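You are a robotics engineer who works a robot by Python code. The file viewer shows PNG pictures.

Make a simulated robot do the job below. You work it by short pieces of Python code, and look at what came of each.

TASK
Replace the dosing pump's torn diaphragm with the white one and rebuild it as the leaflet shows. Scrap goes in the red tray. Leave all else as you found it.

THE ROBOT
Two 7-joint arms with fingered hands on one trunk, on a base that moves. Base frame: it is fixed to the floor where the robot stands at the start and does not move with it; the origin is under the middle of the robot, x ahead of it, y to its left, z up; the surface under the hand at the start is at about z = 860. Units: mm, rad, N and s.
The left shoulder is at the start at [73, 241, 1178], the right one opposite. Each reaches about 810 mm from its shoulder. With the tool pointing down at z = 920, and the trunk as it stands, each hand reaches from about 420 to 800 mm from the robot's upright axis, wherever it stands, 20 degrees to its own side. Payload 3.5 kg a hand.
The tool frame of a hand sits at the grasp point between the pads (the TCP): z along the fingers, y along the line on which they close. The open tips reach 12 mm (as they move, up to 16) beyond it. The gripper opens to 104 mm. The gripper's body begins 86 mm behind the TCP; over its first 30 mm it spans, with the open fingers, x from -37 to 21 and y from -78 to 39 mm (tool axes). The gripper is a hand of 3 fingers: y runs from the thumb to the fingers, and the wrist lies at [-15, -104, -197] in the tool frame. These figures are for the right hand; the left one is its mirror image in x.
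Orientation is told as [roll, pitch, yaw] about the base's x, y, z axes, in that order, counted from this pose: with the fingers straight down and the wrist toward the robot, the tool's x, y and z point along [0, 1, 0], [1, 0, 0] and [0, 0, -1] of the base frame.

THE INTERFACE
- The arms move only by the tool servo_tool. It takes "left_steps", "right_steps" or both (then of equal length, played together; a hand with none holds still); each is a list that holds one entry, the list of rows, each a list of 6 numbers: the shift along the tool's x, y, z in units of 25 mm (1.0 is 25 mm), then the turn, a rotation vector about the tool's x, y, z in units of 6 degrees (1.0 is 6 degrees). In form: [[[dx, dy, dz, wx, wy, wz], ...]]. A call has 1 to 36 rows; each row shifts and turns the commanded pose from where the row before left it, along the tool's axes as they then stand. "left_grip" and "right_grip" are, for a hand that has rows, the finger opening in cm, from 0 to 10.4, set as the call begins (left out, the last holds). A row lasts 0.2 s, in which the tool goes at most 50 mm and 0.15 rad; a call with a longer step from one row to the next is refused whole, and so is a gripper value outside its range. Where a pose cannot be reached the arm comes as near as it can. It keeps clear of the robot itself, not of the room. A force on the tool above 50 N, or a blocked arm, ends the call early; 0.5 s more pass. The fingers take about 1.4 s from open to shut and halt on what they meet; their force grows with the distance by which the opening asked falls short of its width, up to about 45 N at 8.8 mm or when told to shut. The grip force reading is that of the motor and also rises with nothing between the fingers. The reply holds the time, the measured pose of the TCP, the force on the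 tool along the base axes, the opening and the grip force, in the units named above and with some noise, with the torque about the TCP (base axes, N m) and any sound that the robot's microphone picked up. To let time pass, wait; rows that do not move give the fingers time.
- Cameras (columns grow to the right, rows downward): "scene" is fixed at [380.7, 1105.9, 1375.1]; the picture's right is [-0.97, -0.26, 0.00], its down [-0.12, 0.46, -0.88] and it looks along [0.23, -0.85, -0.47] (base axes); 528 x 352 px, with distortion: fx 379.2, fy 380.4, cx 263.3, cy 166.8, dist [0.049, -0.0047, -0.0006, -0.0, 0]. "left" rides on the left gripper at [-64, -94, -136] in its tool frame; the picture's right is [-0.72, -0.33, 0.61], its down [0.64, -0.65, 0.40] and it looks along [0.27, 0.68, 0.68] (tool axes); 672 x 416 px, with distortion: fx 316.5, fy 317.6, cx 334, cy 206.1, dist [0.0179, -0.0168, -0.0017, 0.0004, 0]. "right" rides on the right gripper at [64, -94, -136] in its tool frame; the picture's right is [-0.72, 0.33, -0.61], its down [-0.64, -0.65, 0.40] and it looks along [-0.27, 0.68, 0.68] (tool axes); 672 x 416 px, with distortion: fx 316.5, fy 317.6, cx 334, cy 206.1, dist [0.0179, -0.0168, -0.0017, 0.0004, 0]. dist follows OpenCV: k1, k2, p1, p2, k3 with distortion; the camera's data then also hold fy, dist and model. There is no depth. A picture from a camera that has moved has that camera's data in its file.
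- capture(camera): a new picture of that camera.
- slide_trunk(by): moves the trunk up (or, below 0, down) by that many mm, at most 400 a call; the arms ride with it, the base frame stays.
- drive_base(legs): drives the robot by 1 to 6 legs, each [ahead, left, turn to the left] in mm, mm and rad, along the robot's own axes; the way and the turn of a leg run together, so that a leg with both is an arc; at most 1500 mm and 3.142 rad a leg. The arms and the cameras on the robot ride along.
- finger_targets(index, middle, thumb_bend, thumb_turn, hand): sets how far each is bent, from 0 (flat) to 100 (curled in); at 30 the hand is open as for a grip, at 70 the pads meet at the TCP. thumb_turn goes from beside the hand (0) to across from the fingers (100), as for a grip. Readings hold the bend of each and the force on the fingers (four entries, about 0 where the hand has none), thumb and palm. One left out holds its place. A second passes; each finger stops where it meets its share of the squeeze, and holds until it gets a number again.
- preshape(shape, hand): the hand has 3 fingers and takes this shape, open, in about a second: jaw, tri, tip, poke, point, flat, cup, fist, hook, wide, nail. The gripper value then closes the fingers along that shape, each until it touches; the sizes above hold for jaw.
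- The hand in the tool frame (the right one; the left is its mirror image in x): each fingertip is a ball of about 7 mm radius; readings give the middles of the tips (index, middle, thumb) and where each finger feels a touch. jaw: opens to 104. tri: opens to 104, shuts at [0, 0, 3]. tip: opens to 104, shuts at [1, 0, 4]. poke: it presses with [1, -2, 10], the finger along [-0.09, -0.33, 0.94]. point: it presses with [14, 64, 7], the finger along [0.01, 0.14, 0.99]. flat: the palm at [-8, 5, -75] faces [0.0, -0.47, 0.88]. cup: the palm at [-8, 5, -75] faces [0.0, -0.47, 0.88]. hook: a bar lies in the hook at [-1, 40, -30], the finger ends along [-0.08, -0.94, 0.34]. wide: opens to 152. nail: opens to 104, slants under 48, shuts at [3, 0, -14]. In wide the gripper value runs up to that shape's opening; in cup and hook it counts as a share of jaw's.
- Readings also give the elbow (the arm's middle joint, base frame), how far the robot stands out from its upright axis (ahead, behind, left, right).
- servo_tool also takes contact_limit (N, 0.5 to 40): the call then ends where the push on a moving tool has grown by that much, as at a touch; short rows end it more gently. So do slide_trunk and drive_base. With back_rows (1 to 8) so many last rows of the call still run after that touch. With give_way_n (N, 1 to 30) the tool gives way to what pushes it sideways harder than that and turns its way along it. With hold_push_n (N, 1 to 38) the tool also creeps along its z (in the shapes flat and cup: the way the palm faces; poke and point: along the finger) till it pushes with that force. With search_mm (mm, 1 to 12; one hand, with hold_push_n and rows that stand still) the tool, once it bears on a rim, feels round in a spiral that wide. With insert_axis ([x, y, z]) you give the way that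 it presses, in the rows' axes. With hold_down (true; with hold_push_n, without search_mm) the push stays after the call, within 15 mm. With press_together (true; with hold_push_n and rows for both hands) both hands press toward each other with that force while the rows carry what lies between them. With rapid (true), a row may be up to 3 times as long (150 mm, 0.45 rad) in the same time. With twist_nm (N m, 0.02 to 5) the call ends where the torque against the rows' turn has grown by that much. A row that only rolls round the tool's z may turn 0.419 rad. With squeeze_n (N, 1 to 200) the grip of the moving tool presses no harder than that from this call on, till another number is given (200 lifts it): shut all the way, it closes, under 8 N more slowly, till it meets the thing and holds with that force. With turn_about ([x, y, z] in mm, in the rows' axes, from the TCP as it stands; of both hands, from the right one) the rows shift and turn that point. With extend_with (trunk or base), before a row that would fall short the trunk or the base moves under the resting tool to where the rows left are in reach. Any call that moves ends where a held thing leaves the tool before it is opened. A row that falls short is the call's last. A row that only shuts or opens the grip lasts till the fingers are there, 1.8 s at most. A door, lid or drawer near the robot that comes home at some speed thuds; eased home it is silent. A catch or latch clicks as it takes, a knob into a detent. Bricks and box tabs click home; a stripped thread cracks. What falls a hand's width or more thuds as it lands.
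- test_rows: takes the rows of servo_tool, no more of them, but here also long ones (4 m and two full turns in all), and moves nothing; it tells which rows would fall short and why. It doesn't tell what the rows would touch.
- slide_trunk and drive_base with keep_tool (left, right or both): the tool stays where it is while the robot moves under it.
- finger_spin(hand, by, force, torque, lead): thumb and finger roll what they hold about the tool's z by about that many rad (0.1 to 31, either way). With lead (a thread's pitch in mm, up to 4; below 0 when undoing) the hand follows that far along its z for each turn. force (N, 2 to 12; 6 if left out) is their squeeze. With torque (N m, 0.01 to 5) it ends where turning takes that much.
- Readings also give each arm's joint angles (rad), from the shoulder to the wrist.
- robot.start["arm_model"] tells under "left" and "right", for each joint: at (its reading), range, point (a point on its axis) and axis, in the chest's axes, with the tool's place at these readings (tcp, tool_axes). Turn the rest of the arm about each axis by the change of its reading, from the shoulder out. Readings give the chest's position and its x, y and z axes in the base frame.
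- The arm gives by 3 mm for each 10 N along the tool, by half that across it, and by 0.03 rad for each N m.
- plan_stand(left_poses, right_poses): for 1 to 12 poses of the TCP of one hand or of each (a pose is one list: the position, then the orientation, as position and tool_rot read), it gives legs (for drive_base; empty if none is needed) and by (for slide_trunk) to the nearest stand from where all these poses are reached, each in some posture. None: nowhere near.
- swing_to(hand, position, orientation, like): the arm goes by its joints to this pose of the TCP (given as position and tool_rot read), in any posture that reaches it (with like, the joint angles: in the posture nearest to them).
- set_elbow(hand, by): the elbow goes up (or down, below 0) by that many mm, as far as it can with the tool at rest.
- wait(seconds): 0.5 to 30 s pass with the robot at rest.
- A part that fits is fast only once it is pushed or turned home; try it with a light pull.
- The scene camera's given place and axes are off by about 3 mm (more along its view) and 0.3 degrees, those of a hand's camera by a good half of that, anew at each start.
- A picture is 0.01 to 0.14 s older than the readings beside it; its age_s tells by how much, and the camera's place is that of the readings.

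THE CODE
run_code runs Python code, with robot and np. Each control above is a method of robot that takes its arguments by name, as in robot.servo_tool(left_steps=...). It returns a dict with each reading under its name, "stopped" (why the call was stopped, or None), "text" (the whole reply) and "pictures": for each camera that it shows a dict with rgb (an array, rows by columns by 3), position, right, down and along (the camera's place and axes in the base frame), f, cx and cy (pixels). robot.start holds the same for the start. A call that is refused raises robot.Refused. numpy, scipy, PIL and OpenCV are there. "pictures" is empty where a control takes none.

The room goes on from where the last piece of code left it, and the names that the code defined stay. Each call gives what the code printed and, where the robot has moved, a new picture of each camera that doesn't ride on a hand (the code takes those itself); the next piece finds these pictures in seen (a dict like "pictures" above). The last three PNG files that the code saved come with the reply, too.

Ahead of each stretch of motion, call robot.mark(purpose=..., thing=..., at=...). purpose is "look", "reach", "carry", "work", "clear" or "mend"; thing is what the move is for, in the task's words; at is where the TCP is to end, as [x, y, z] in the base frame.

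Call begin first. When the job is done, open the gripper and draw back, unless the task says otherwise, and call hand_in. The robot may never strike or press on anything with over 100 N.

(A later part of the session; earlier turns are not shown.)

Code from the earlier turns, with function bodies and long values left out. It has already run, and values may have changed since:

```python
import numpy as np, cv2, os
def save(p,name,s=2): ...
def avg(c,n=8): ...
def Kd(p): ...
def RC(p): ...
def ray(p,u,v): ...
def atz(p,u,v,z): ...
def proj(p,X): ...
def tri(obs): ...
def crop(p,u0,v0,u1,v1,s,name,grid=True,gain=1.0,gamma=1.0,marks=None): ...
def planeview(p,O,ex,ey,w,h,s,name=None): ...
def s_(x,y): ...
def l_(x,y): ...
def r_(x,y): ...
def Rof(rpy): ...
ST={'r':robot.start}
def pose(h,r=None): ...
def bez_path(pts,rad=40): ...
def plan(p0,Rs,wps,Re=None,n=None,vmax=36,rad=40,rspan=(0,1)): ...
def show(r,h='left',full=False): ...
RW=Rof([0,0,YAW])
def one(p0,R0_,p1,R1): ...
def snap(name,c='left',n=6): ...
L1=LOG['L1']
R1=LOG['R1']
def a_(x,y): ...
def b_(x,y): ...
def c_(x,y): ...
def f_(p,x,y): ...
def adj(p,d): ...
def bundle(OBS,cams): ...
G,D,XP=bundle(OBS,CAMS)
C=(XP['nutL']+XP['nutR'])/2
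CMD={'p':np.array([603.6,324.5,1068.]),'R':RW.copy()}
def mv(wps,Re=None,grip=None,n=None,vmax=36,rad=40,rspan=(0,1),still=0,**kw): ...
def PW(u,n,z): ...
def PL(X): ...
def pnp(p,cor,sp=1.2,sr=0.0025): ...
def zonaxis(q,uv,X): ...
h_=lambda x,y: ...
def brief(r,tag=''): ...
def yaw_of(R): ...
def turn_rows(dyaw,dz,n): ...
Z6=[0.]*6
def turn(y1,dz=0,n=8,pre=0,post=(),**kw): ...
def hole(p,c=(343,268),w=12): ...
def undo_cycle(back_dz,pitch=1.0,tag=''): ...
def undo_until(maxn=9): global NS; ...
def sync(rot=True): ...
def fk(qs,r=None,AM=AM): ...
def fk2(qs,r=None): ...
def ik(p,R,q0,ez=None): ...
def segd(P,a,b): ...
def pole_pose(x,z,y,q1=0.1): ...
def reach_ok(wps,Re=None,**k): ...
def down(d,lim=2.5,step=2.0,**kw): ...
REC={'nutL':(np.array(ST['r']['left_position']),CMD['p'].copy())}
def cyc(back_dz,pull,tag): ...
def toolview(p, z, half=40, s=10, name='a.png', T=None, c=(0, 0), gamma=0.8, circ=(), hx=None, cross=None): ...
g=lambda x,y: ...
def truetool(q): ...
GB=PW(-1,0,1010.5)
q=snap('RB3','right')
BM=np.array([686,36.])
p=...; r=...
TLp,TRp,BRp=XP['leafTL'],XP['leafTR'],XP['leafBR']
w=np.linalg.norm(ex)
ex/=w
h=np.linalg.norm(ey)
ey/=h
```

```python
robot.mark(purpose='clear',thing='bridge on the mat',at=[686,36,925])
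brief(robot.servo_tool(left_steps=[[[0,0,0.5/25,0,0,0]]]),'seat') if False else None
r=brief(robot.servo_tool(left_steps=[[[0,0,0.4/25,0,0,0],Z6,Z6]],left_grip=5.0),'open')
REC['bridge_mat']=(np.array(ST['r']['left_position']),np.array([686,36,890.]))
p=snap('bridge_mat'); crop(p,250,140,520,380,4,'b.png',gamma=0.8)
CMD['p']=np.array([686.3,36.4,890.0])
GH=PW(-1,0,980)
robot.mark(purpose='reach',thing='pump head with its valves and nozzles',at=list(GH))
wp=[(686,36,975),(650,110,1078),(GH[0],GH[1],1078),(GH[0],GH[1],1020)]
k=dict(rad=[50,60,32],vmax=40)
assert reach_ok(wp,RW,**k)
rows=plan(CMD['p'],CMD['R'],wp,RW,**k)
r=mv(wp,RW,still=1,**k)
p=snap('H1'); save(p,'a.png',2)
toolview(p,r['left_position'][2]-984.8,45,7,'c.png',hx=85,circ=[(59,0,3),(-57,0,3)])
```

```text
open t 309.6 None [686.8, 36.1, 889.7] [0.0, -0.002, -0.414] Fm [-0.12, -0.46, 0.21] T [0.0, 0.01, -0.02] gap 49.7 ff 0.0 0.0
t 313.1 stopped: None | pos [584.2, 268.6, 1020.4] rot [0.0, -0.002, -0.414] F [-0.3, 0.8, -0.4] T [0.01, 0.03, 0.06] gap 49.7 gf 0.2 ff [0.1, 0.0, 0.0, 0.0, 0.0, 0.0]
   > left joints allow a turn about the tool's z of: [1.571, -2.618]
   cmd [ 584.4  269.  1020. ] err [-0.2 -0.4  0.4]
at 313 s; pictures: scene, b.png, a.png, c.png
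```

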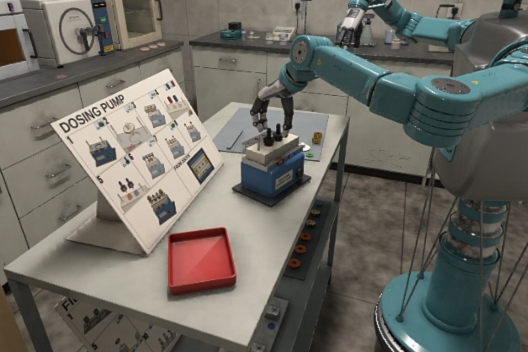

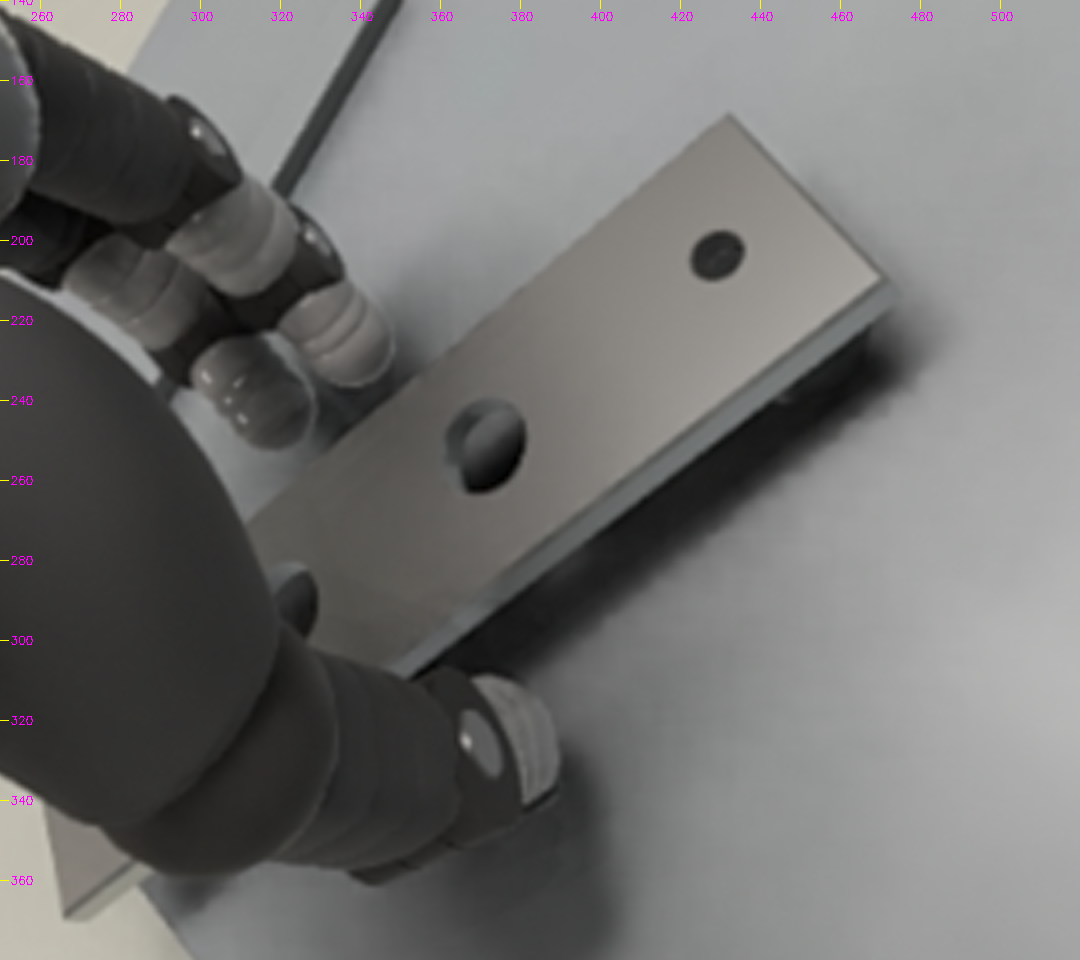

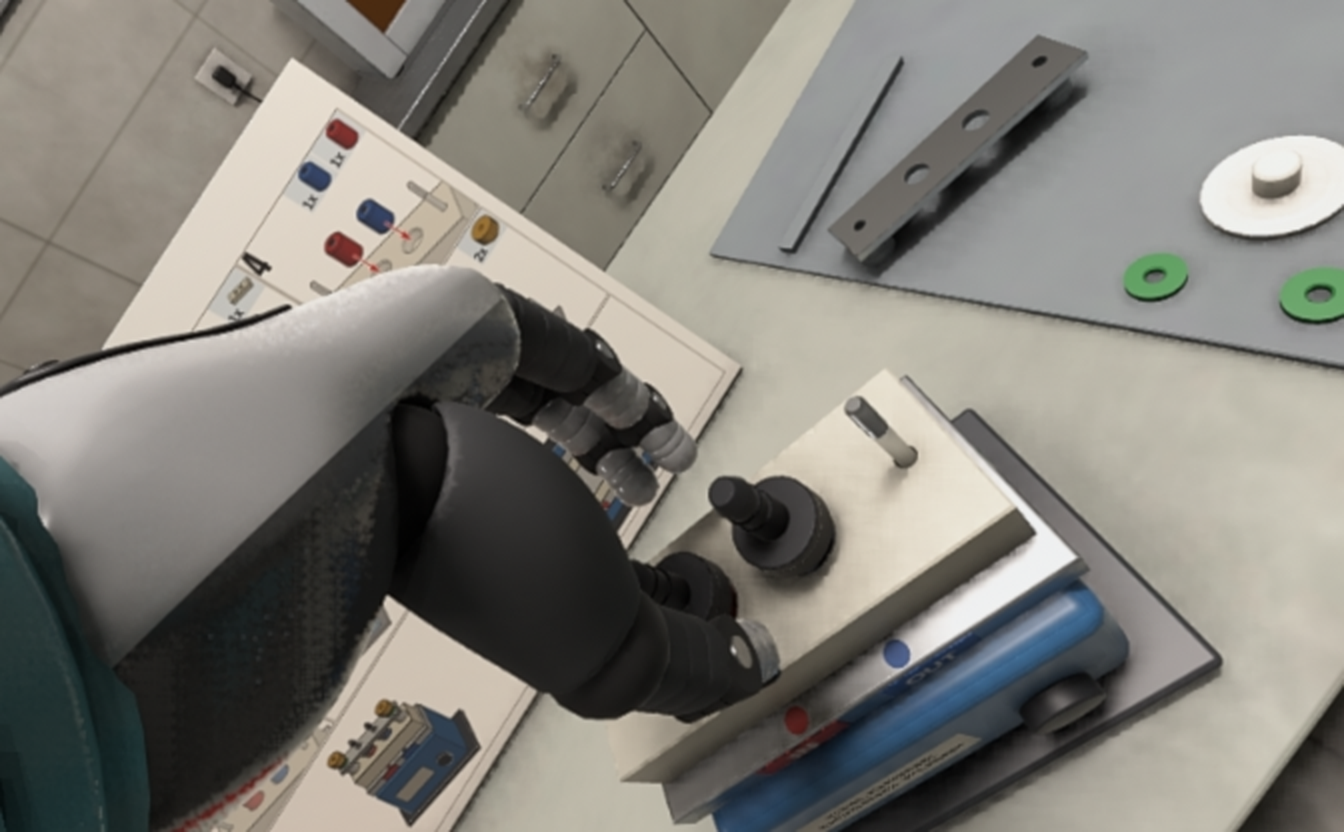

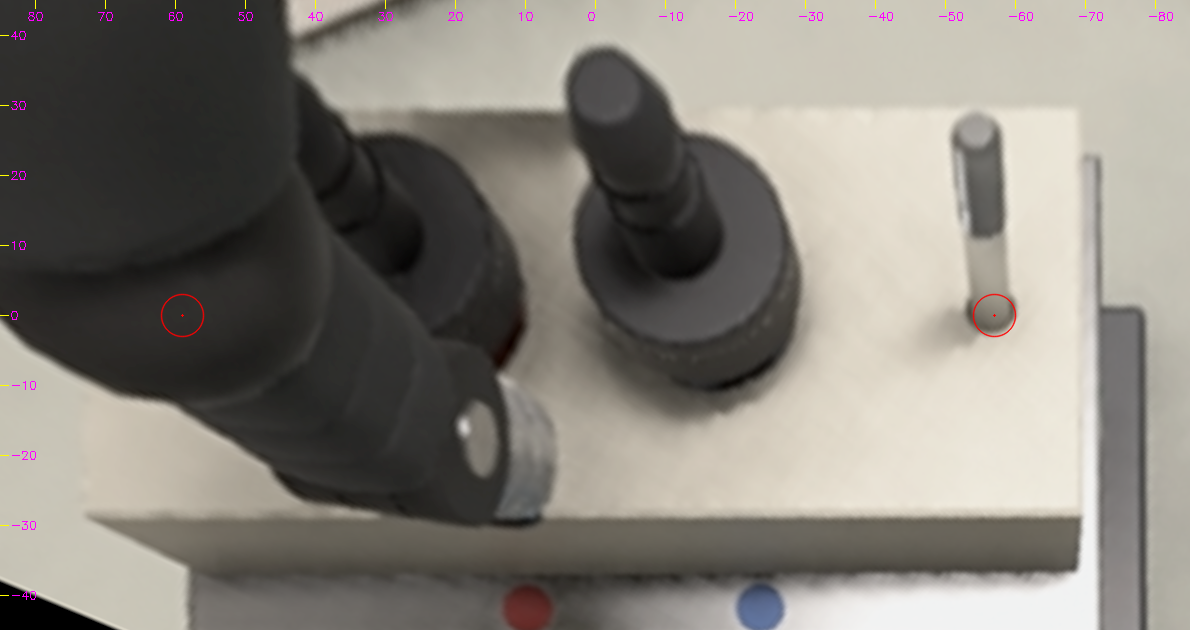

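```python
mv([(GH[0]+0.4,GH[1]-0.1,979.5)],n=6,grip=7.6,contact_limit=None) if False else None
rows=[Z6]+plan(CMD['p'],CMD['R'],[(GH[0]+0.4,GH[1]-0.1,979.5)],n=5)
r=show(robot.servo_tool(left_steps=[rows],left_grip=7.6)); CMD['p']=np.array([GH[0]+0.4,GH[1]-0.1,979.5])
r=brief(robot.servo_tool(left_steps=[[Z6]*2],left_grip=0,squeeze_n=18),'shut'); print(r['left_fingertips'],r['left_touch'],r['left_finger forces'])
REC['head_pump']=(np.array(ST['r']['left_position']),CMD['p'].copy())
p=snap('H2'); crop(p,270,140,520,380,4,'b.png',gamma=0.8)
robot.mark(purpose='work',thing='pump head: lift off the studs',at=[GH[0],GH[1],1050])
r=mv([CMD['p']+[0,0,14]],n=6,still=2,contact_limit=10); print(r['left_finger forces'])
p=snap('H3'); crop(p,270,140,520,380,4,'a.png',gamma=0.8)
q=snap('RH3','right'); crop(q,290,0,410,120,8,'c.png',gamma=0.8)
```

```text
t 315.1 stopped: None | pos [585.9, 269.7, 979.2] rot [-0.003, -0.001, -0.415] F [0.5, 0.0, 0.4] T [0.0, 0.04, -0.04] gap 77.3 gf 0.1 ff [0.1, 0.1, 0.1, 0.1, 0.1, 0.0]
   > left joints allow a turn about the tool's z of: [1.571, -2.793]
shut t 316.9 None [584.8, 267.6, 979.6] [-0.003, -0.001, -0.415] Fm [0.37, -0.07, -0.09] T [-0.02, 0.01, -0.01] gap 51.8 ff 10.2 16.2
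[[-4.7, 32.7, 4.0], [11.3, 33.1, 4.6], [0.2, -35.2, 3.3]] [[-6.1, 27.8, 4.5], [10.9, 27.3, 3.6], [-0.2, -30.2, 3.1]] [10.2, 6.5, 0.0, 0.1, 16.2, 0.1]
t 318.6 stopped: None | pos [584.7, 269.9, 993.0] rot [-0.003, -0.001, -0.415] F [1.5, 0.3, -2.9] T [-0.02, 0.02, -0.07] gap 50.4 gf 18.5 ff [10.4, 6.9, 0.0, 0.0, 16.8, 0.0]
   > left_mean force: [0.55, -0.19, -3.34]
   > left_touch: [[-4.8, 28.1, 4.2], [12.0, 28.4, 3.3], [-0.7, -30.1, 2.9]]
   > right_mean force: [0.0, 0.1, 0.27]
   > left joints allow a turn about the tool's z of: [1.571, -2.793]
   cmd [584.8 268.9 993.5] err [-0.1  1.  -0.5]
[10.4, 6.9, 0.0, 0.0, 16.8, 0.0]
at 319 s; pictures: scene, b.png, a.png, c.png
```

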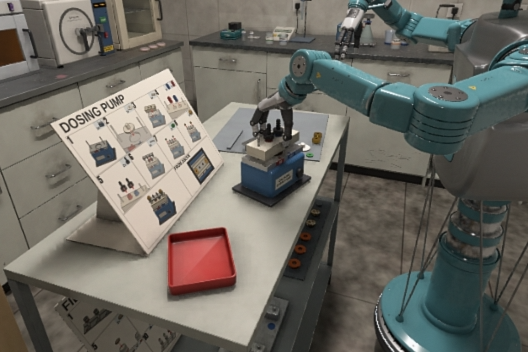

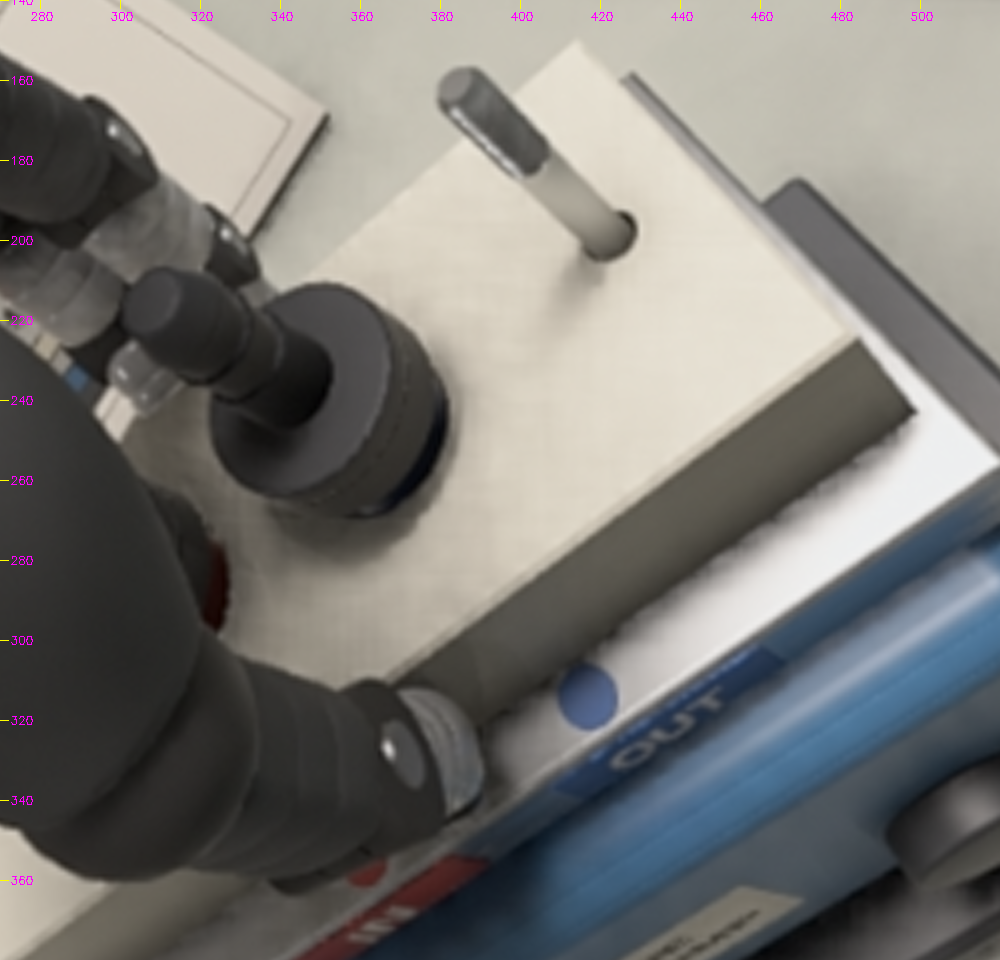

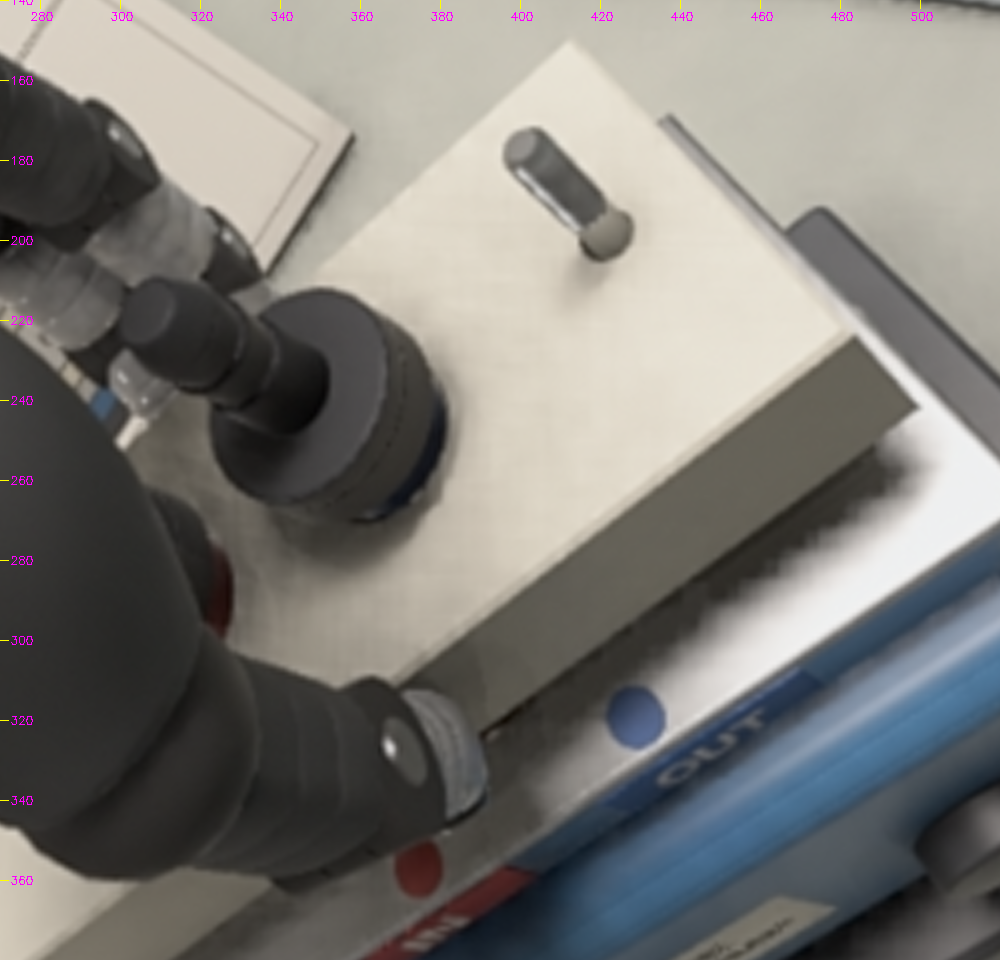

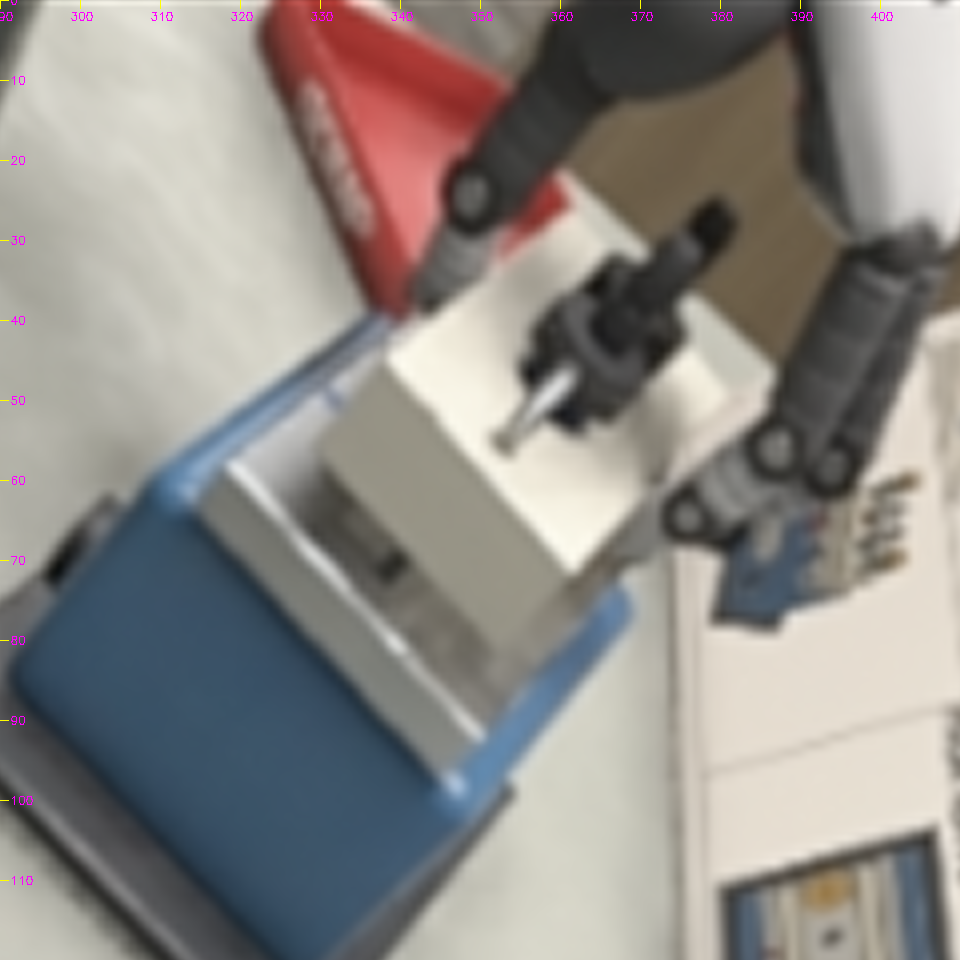

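```python
r=mv([(CMD['p'][0],CMD['p'][1],1047)],n=10,still=2,contact_limit=8); print(r['left_finger forces'])
p=snap('H4'); crop(p,270,140,560,400,4,'a.png',gamma=0.8)
q=snap('RH4','right'); crop(q,290,0,410,120,8,'c.png',gamma=0.8)
s=snap('SH4','scene'); crop(s,225,85,325,185,9,'b.png',gamma=0.8)
```

```text
t 321.7 stopped: None | pos [585.2, 268.7, 1047.5] rot [-0.003, -0.001, -0.415] F [0.2, 0.2, -3.2] T [0.01, 0.01, 0.0] gap 49.9 gf 18.2 ff [11.3, 6.7, 0.1, 0.0, 18.0, 0.1]
   > left_mean force: [0.14, 0.14, -2.71]
   > left_touch: [[-6.3, 28.6, 4.4], [11.4, 28.0, 4.2], [0.0, -29.3, 3.3]]
   > right_mean force: [-0.42, 0.29, -0.1]
   > left joints allow a turn about the tool's z of: [1.571, -2.618]
   cmd [ 584.8  268.9 1047. ] err [ 0.4 -0.2  0.5]
[11.3, 6.7, 0.1, 0.0, 18.0, 0.1]
at 322 s; pictures: scene, a.png, c.png, b.png
```

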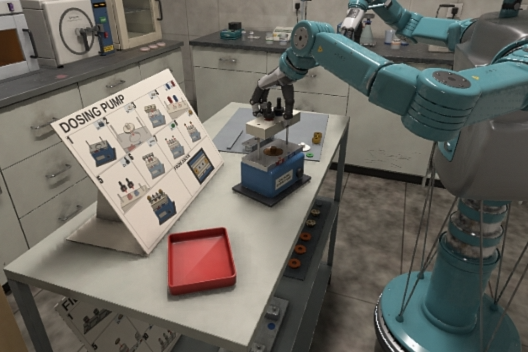

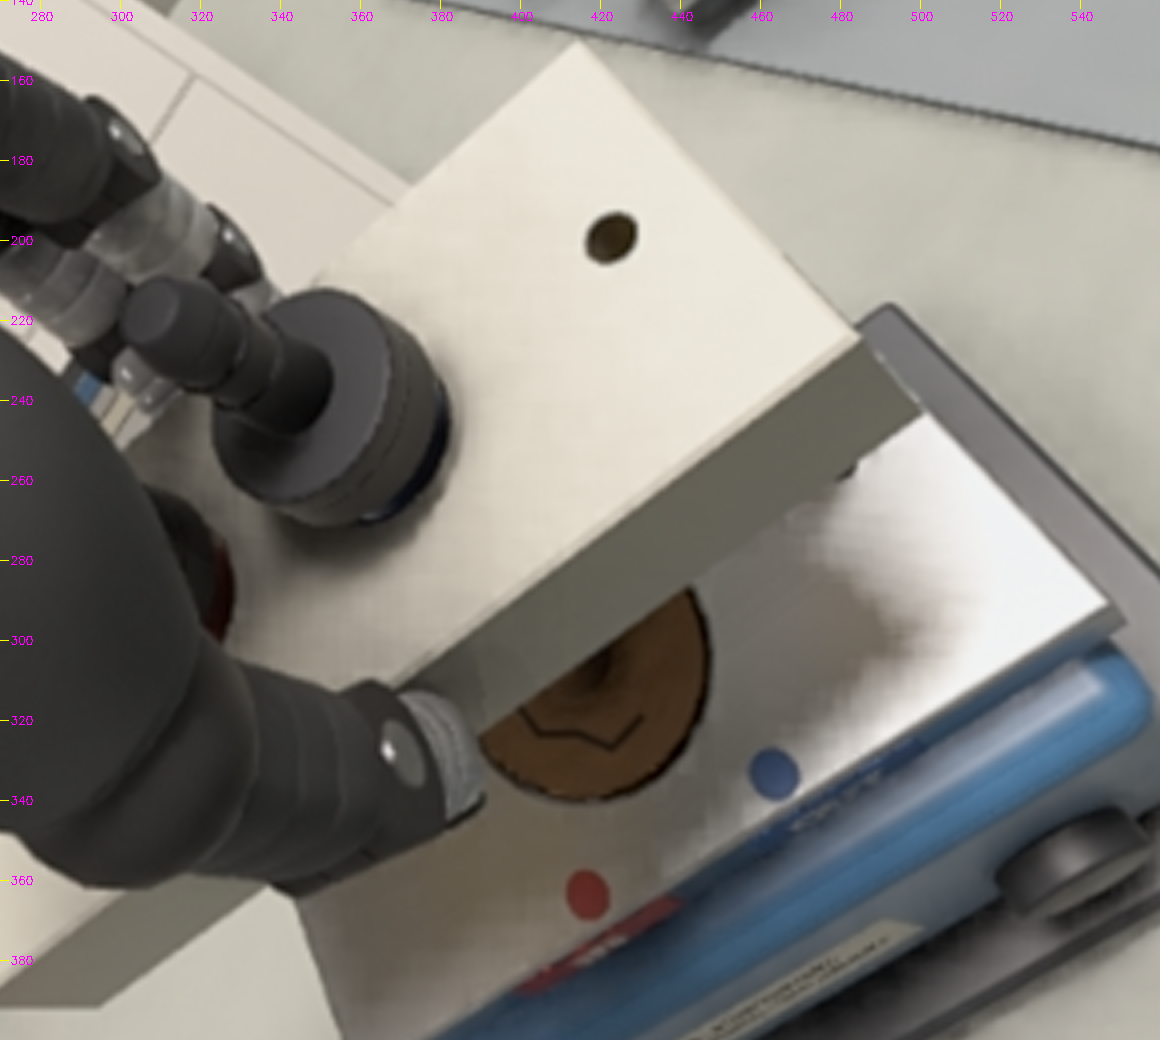

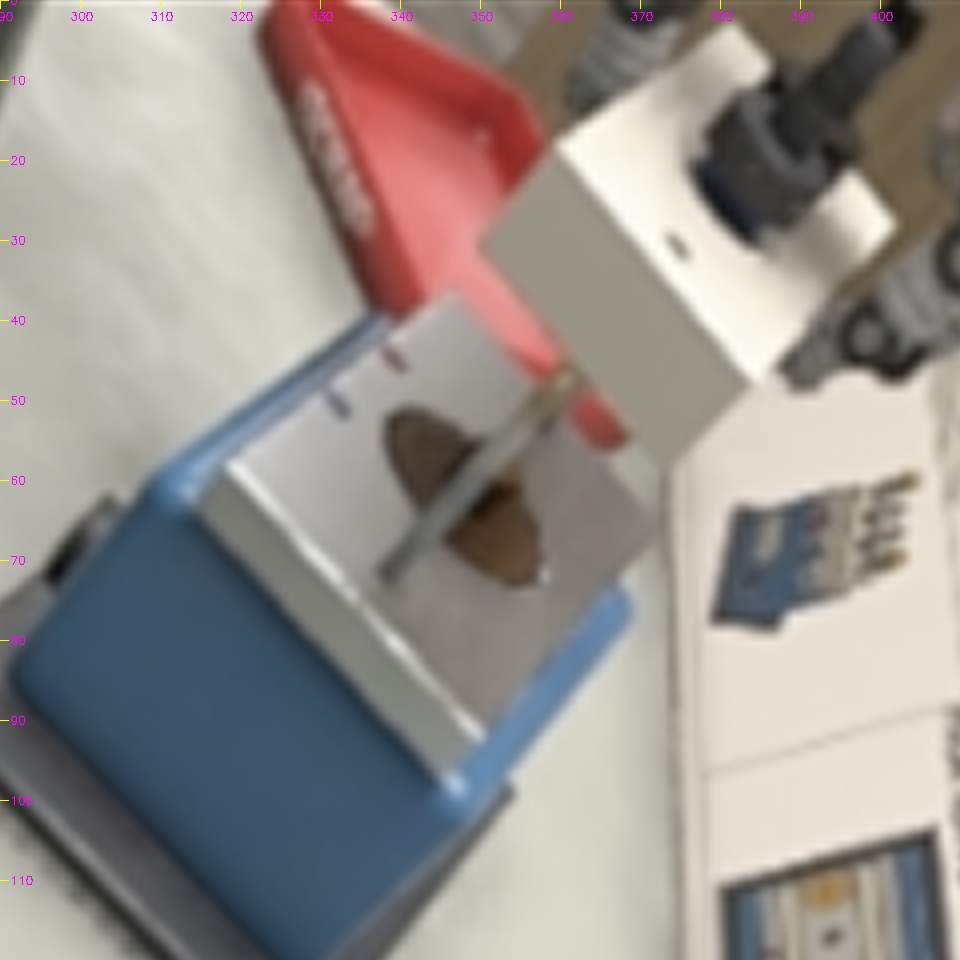

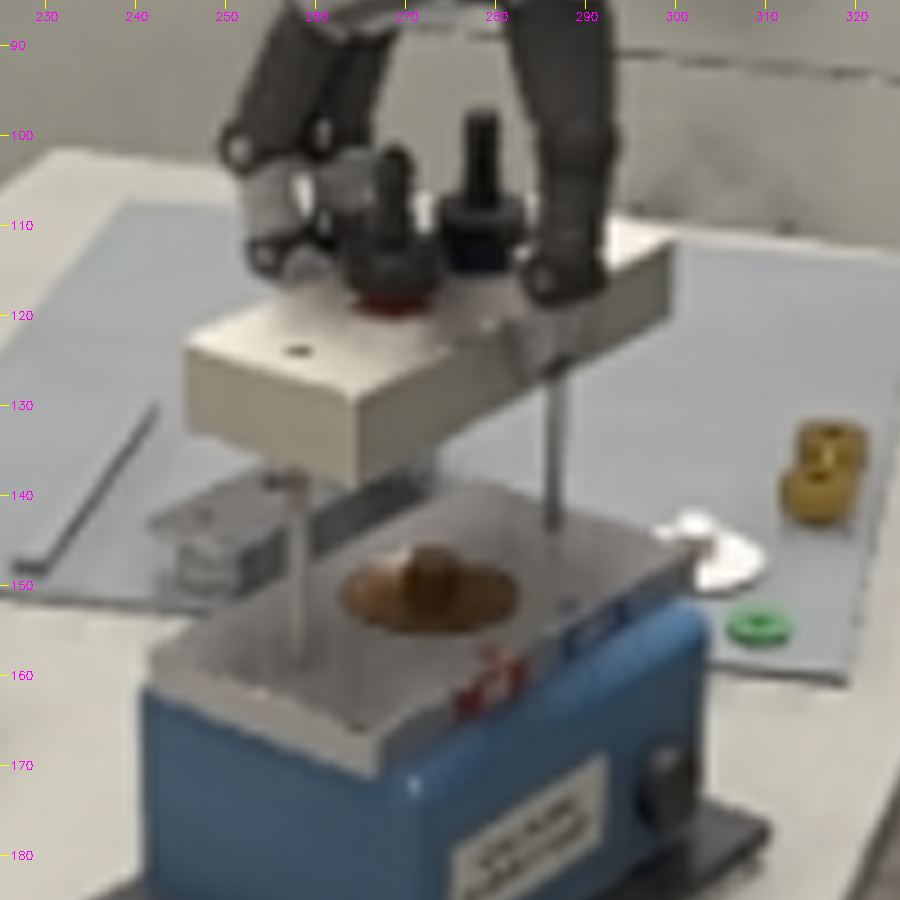

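```python
HM=np.array([591.5,-37.5])
robot.mark(purpose='carry',thing='pump head to the mat',at=[*HM,884])
wp=[(CMD['p'][0],CMD['p'][1]-3,1064),(589,60,1062),(*HM,970),(*HM,893)]
k=dict(rad=[14,60,45],vmax=27)
assert reach_ok(wp,RW,**k)
r=mv(wp,RW,**k); print(r['left_joint angles'],r['left_elbow'])
down(16,lim=4,step=1.5)
p=snap('H5'); save(p,'a.png',2)
```

```text
t 326.8 stopped: None | pos [591.3, -37.9, 893.0] rot [-0.002, -0.002, -0.415] F [-0.4, -0.2, -3.1] T [0.03, -0.06, 0.01] gap 49.6 gf 18.4 ff [11.0, 6.5, 0.1, 0.1, 17.6, 0.0]
   > left_touch: [[-5.7, 28.0, 3.9], [10.9, 29.0, 4.3], [-0.1, -29.3, 3.6]]
   > left joints allow a turn about the tool's z of: [1.222, -1.222]
   cmd [591.5 -37.5 893. ] err [-0.2 -0.4  0. ]
[1.518, 0.171, -1.567, 1.339, 0.883, -1.051, 0.915] [367.9, 262.7, 1114.9]
t 329.0 stopped: stopped in row 9 (left hand): the force on the tool changed by as much as was asked; the commanded pose now lies on the row's line, as far along as the tool got | pos [592.4, -38.2, 885.2] rot [-0.002, -0.002, -0.415] F [-0.3, 0.3, -0.9] T [0.0, -0.02, 0.0] gap 49.9 gf 17.6 ff [11.3, 6.6, 0.0, 0.1, 18.0, 0.1]
   > left_touch: [[-6.0, 27.9, 4.1], [10.6, 27.5, 3.8], [0.1, -30.5, 2.8]]
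   > left joints allow a turn about the tool's z of: [1.222, -1.222]
   > stopped in row 9 (left hand): the force on the tool changed by as much as was asked; the commanded pose now lies on the row's line, as far along as the tool got
at 329 s; pictures: scene, a.png
```

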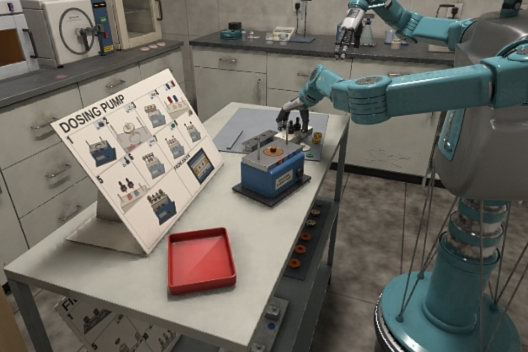

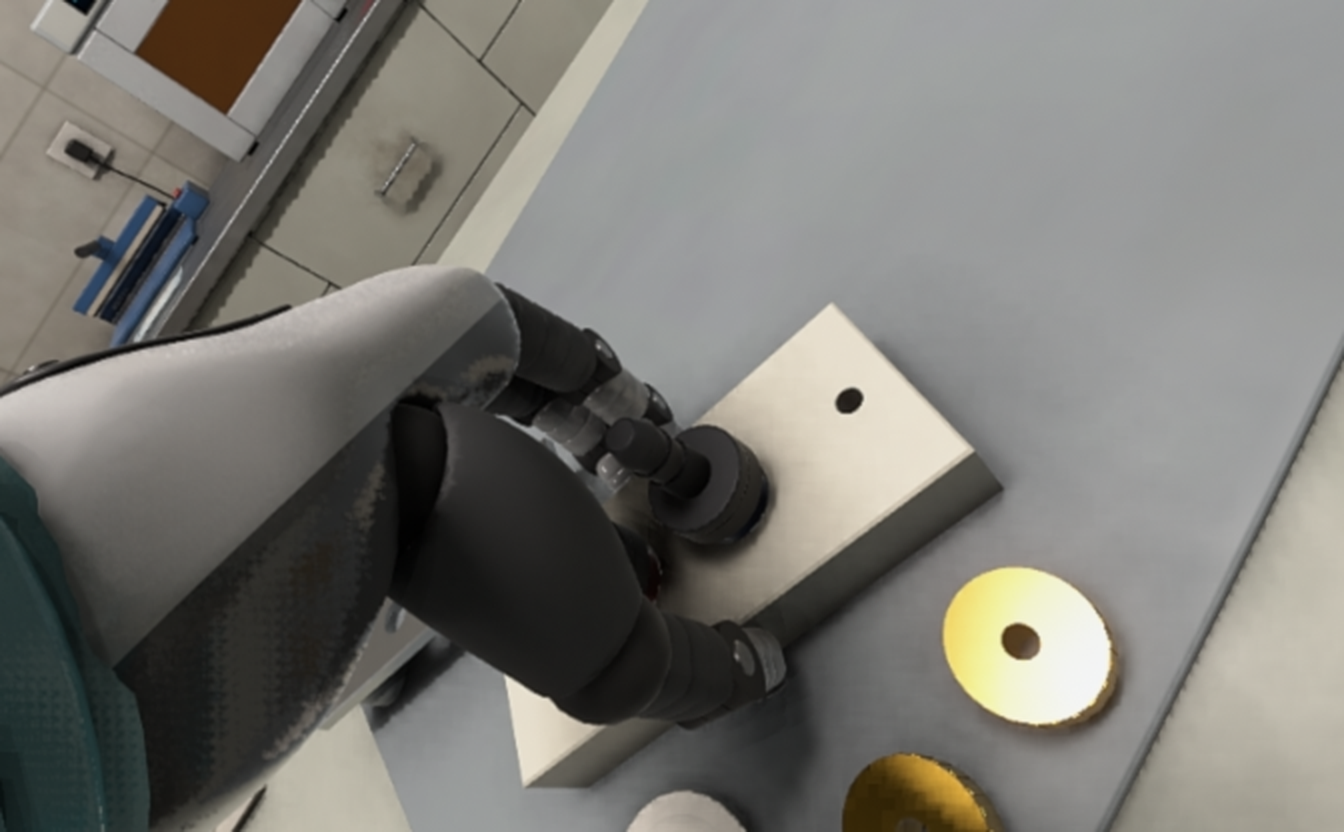

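```python
robot.mark(purpose='clear',thing='pump head on the mat',at=[*HM,955])
r=brief(robot.servo_tool(left_steps=[[[0,0,0.4/25,0,0,0],Z6,Z6]],left_grip=7.4),'open')
REC['head_mat']=(np.array(ST['r']['left_position']),np.array([591.8,-37.9,884.5]))
p=snap('head_mat'); crop(p,250,140,520,400,4,'b.png',gamma=0.8)
CMD['p']=np.array([591.8,-37.9,884.5])
robot.mark(purpose='reach',thing='torn diaphragm',at=[C[0],C[1],972])
wp=[(591.8,-37.9,990),(588,110,1065),(C[0],C[1],1062),(C[0],C[1],1040)]
k=dict(rad=[40,60,18],vmax=40)
assert reach_ok(wp,RW,**k)
r=mv(wp,RW,**k)
r=brief(robot.preshape(shape='tip',hand='left'),'tip')
r=mv([(C[0],C[1],998)],n=5,grip=3.2,still=2); print(r['left_fingertips'])
p=snap('D1'); crop(p,290,190,470,370,6,'a.png',gamma=0.7)
toolview(p,r['left_position'][2]-960.4,40,10,'c.png',gamma=0.6,circ=[(0,0,24),(0,0,7.5)])
```

```text
open t 330.6 None [592.0, -37.9, 885.4] [-0.002, -0.002, -0.415] Fm [-0.35, -0.76, 0.17] T [0.0, 0.01, 0.01] gap 76.0 ff 0.0 0.0
t 334.4 stopped: None | pos [584.5, 271.1, 1039.0] rot [-0.001, -0.002, -0.415] F [-0.5, 0.3, 0.4] T [0.01, 0.03, 0.01] gap 75.5 gf 0.1 ff [0.0, 0.0, 0.1, 0.0, 0.0, 0.0]
   > left joints allow a turn about the tool's z of: [1.571, -2.618]
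   cmd [ 584.8  269.9 1040. ] err [-0.3  1.2 -1. ]
tip t 335.3 None [584.4, 270.9, 1039.1] [-0.002, -0.001, -0.414] Fm None T [0.03, 0.02, -0.03] gap 97.6 ff 0.0 0.0
t 337.2 stopped: None | pos [583.9, 269.4, 998.4] rot [-0.002, -0.001, -0.414] F [0.9, -0.9, -0.8] T [0.01, 0.0, -0.02] gap 32.0 gf 0.0 ff [0.0, 0.0, 0.0, 0.0, 0.0, 0.0]
   > left_mean force: [0.09, 0.12, -0.2]
   > right_mean force: [-0.08, 0.09, -0.04]
   > left joints allow a turn about the tool's z of: [1.571, -2.793]
   cmd [584.8 269.9 998. ] err [-0.9 -0.5  0.4]
[[-0.1, 22.9, 3.9], [8.5, -4.3, -47.2], [-0.1, -24.3, 3.6]]
at 337 s; pictures: scene, b.png, a.png, c.png
```

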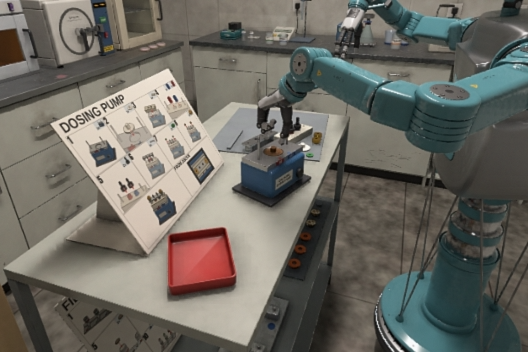

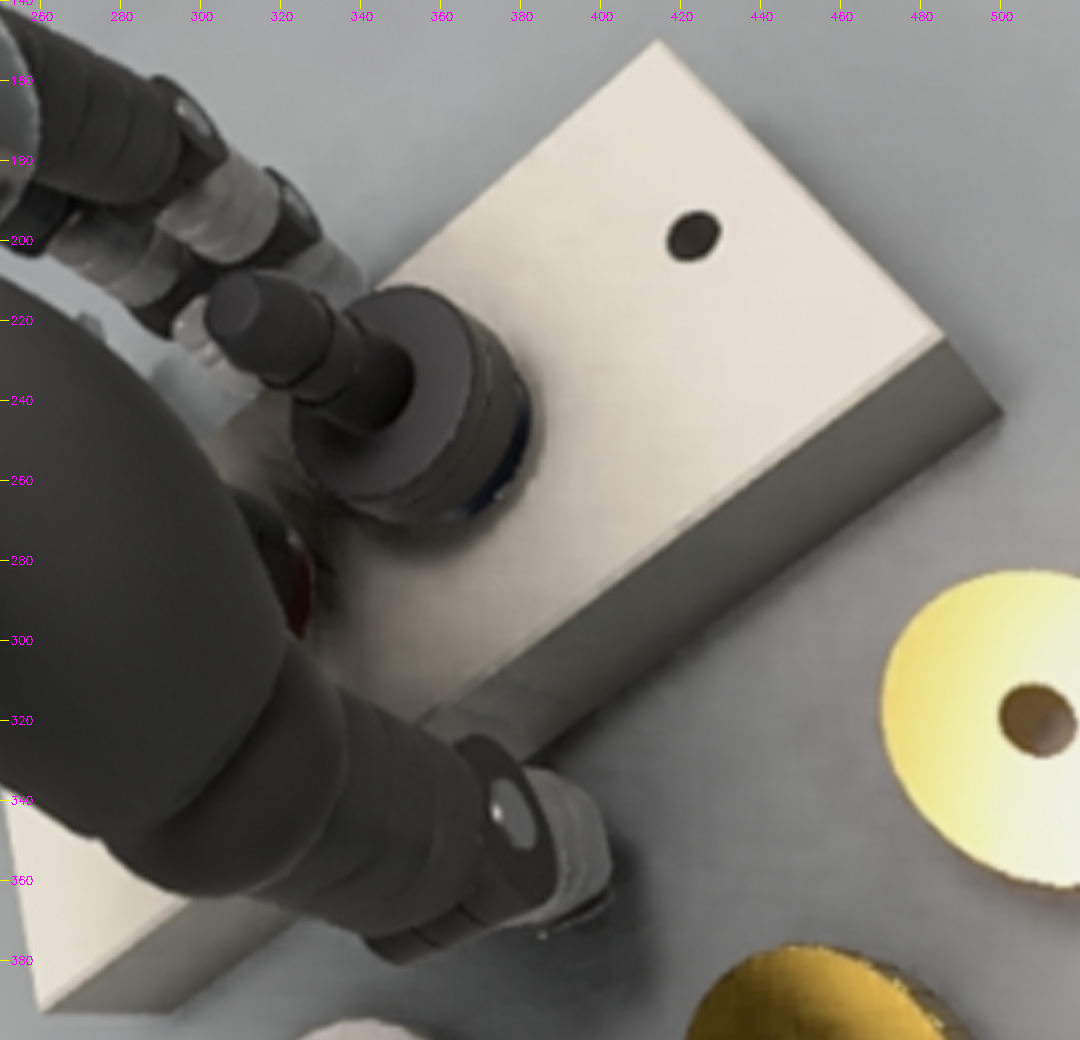

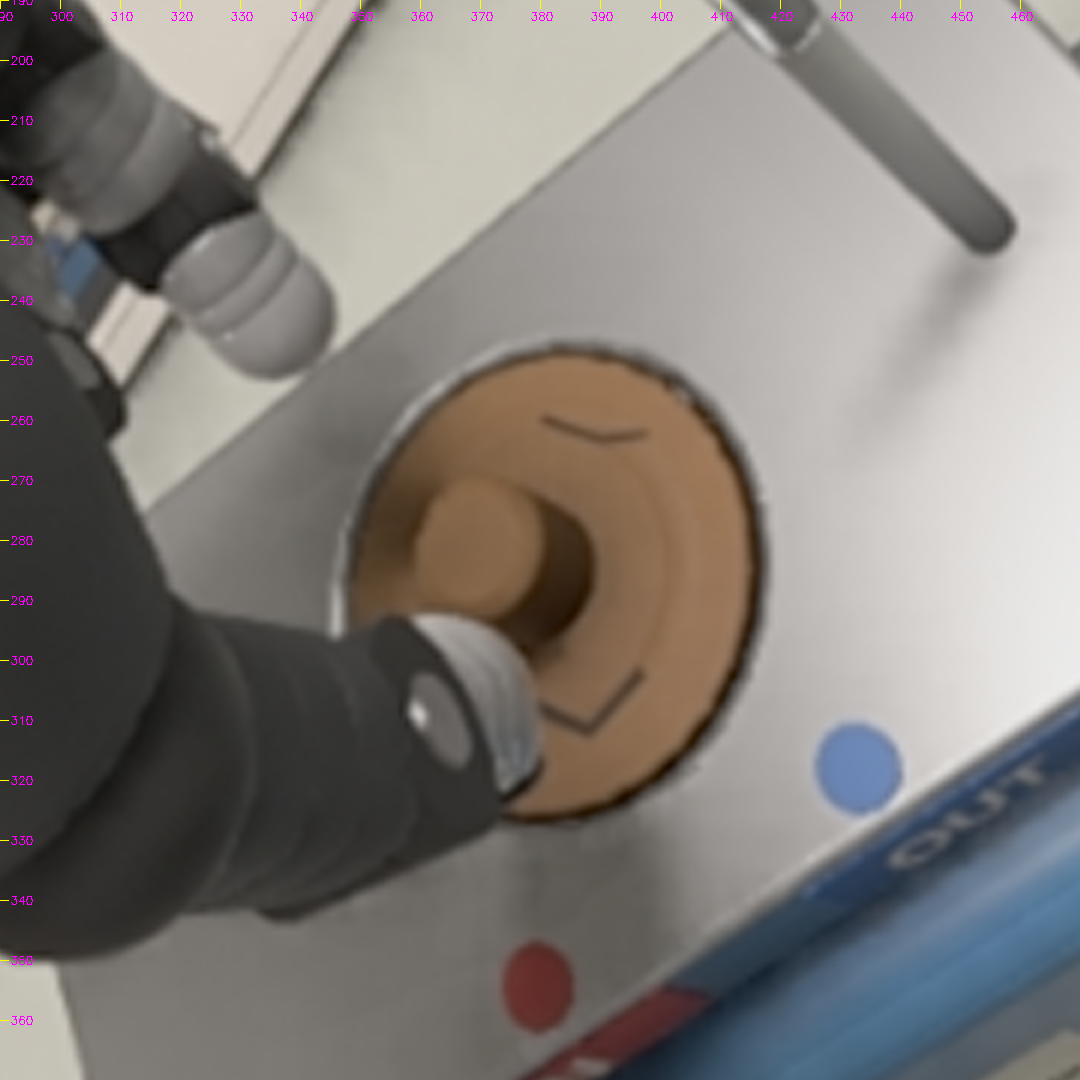

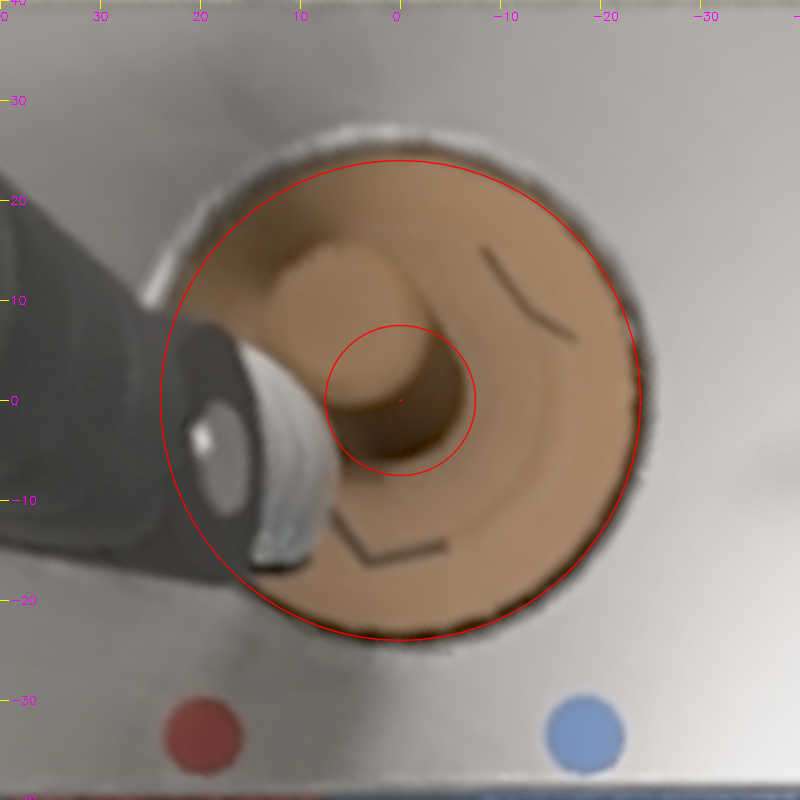

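```python
GD=np.array([C[0]+0.9,C[1]+0.2,972.0])
mv([GD],n=4)
r=brief(robot.servo_tool(left_steps=[[Z6]*2],left_grip=0,squeeze_n=9),'shut'); print(r['left_fingertips'],r.get('left_touch'),r['left_finger forces'])
REC['dia_pump']=(np.array(ST['r']['left_position']),CMD['p'].copy())
p=snap('D2'); crop(p,280,190,440,350,6,'b.png',gamma=0.7)
robot.mark(purpose='work',thing='torn diaphragm: lift out of the recess',at=[GD[0],GD[1],990])
r=mv([GD+[0,0,18]],n=5,still=2,contact_limit=8); print(r['left_finger forces'])
p=snap('D3'); crop(p,280,190,440,350,6,'a.png',gamma=0.7)
q=snap('RD3','right'); crop(q,290,0,410,120,8,'c.png',gamma=0.8)
```

```text
t 338.4 stopped: None | pos [585.5, 270.8, 971.5] rot [-0.002, -0.001, -0.414] F [0.2, 0.2, -0.3] T [-0.02, 0.02, 0.03] gap 32.4 gf 0.1 ff [0.0, 0.0, 0.1, 0.0, 0.3, 0.1]
   > left_touch: [-, -, [-3.9, -26.4, 12.0]]
   > left joints allow a turn about the tool's z of: [1.571, -2.793]
   cmd [585.7 270.1 972. ] err [-0.2  0.7 -0.5]
shut t 339.8 None [585.2, 270.7, 972.0] [-0.002, -0.001, -0.414] Fm [-0.44, 0.05, 1.2] T [0.02, 0.05, 0.0] gap 9.4 ff 3.6 4.6
[[-1.2, 12.3, 4.1], [9.6, -3.6, -47.7], [-0.3, -14.1, 4.7]] [[0.2, 6.5, 4.5], None, [-0.6, -10.6, 5.8]] [3.6, 0.1, 0.2, 0.0, 4.6, 0.0]
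t 341.3 stopped: None | pos [585.1, 270.9, 989.7] rot [-0.002, -0.001, -0.414] F [0.8, 0.5, -0.3] T [-0.01, 0.0, 0.0] gap 9.9 gf 9.5 ff [8.6, 0.0, 0.1, 0.1, 8.7, 0.0]
   > left_mean force: [-0.02, 0.18, -0.42]
   > left_touch: [[-1.0, 7.9, 4.1], -, [-1.6, -7.2, 3.1]]
   > right_mean force: [0.13, 0.31, -0.03]
   > left joints allow a turn about the tool's z of: [1.571, -2.793]
   cmd [585.7 270.1 990. ] err [-0.6  0.8 -0.3]
[8.6, 0.0, 0.1, 0.1, 8.7, 0.0]
at 341 s; pictures: scene, b.png, a.png, c.png
```

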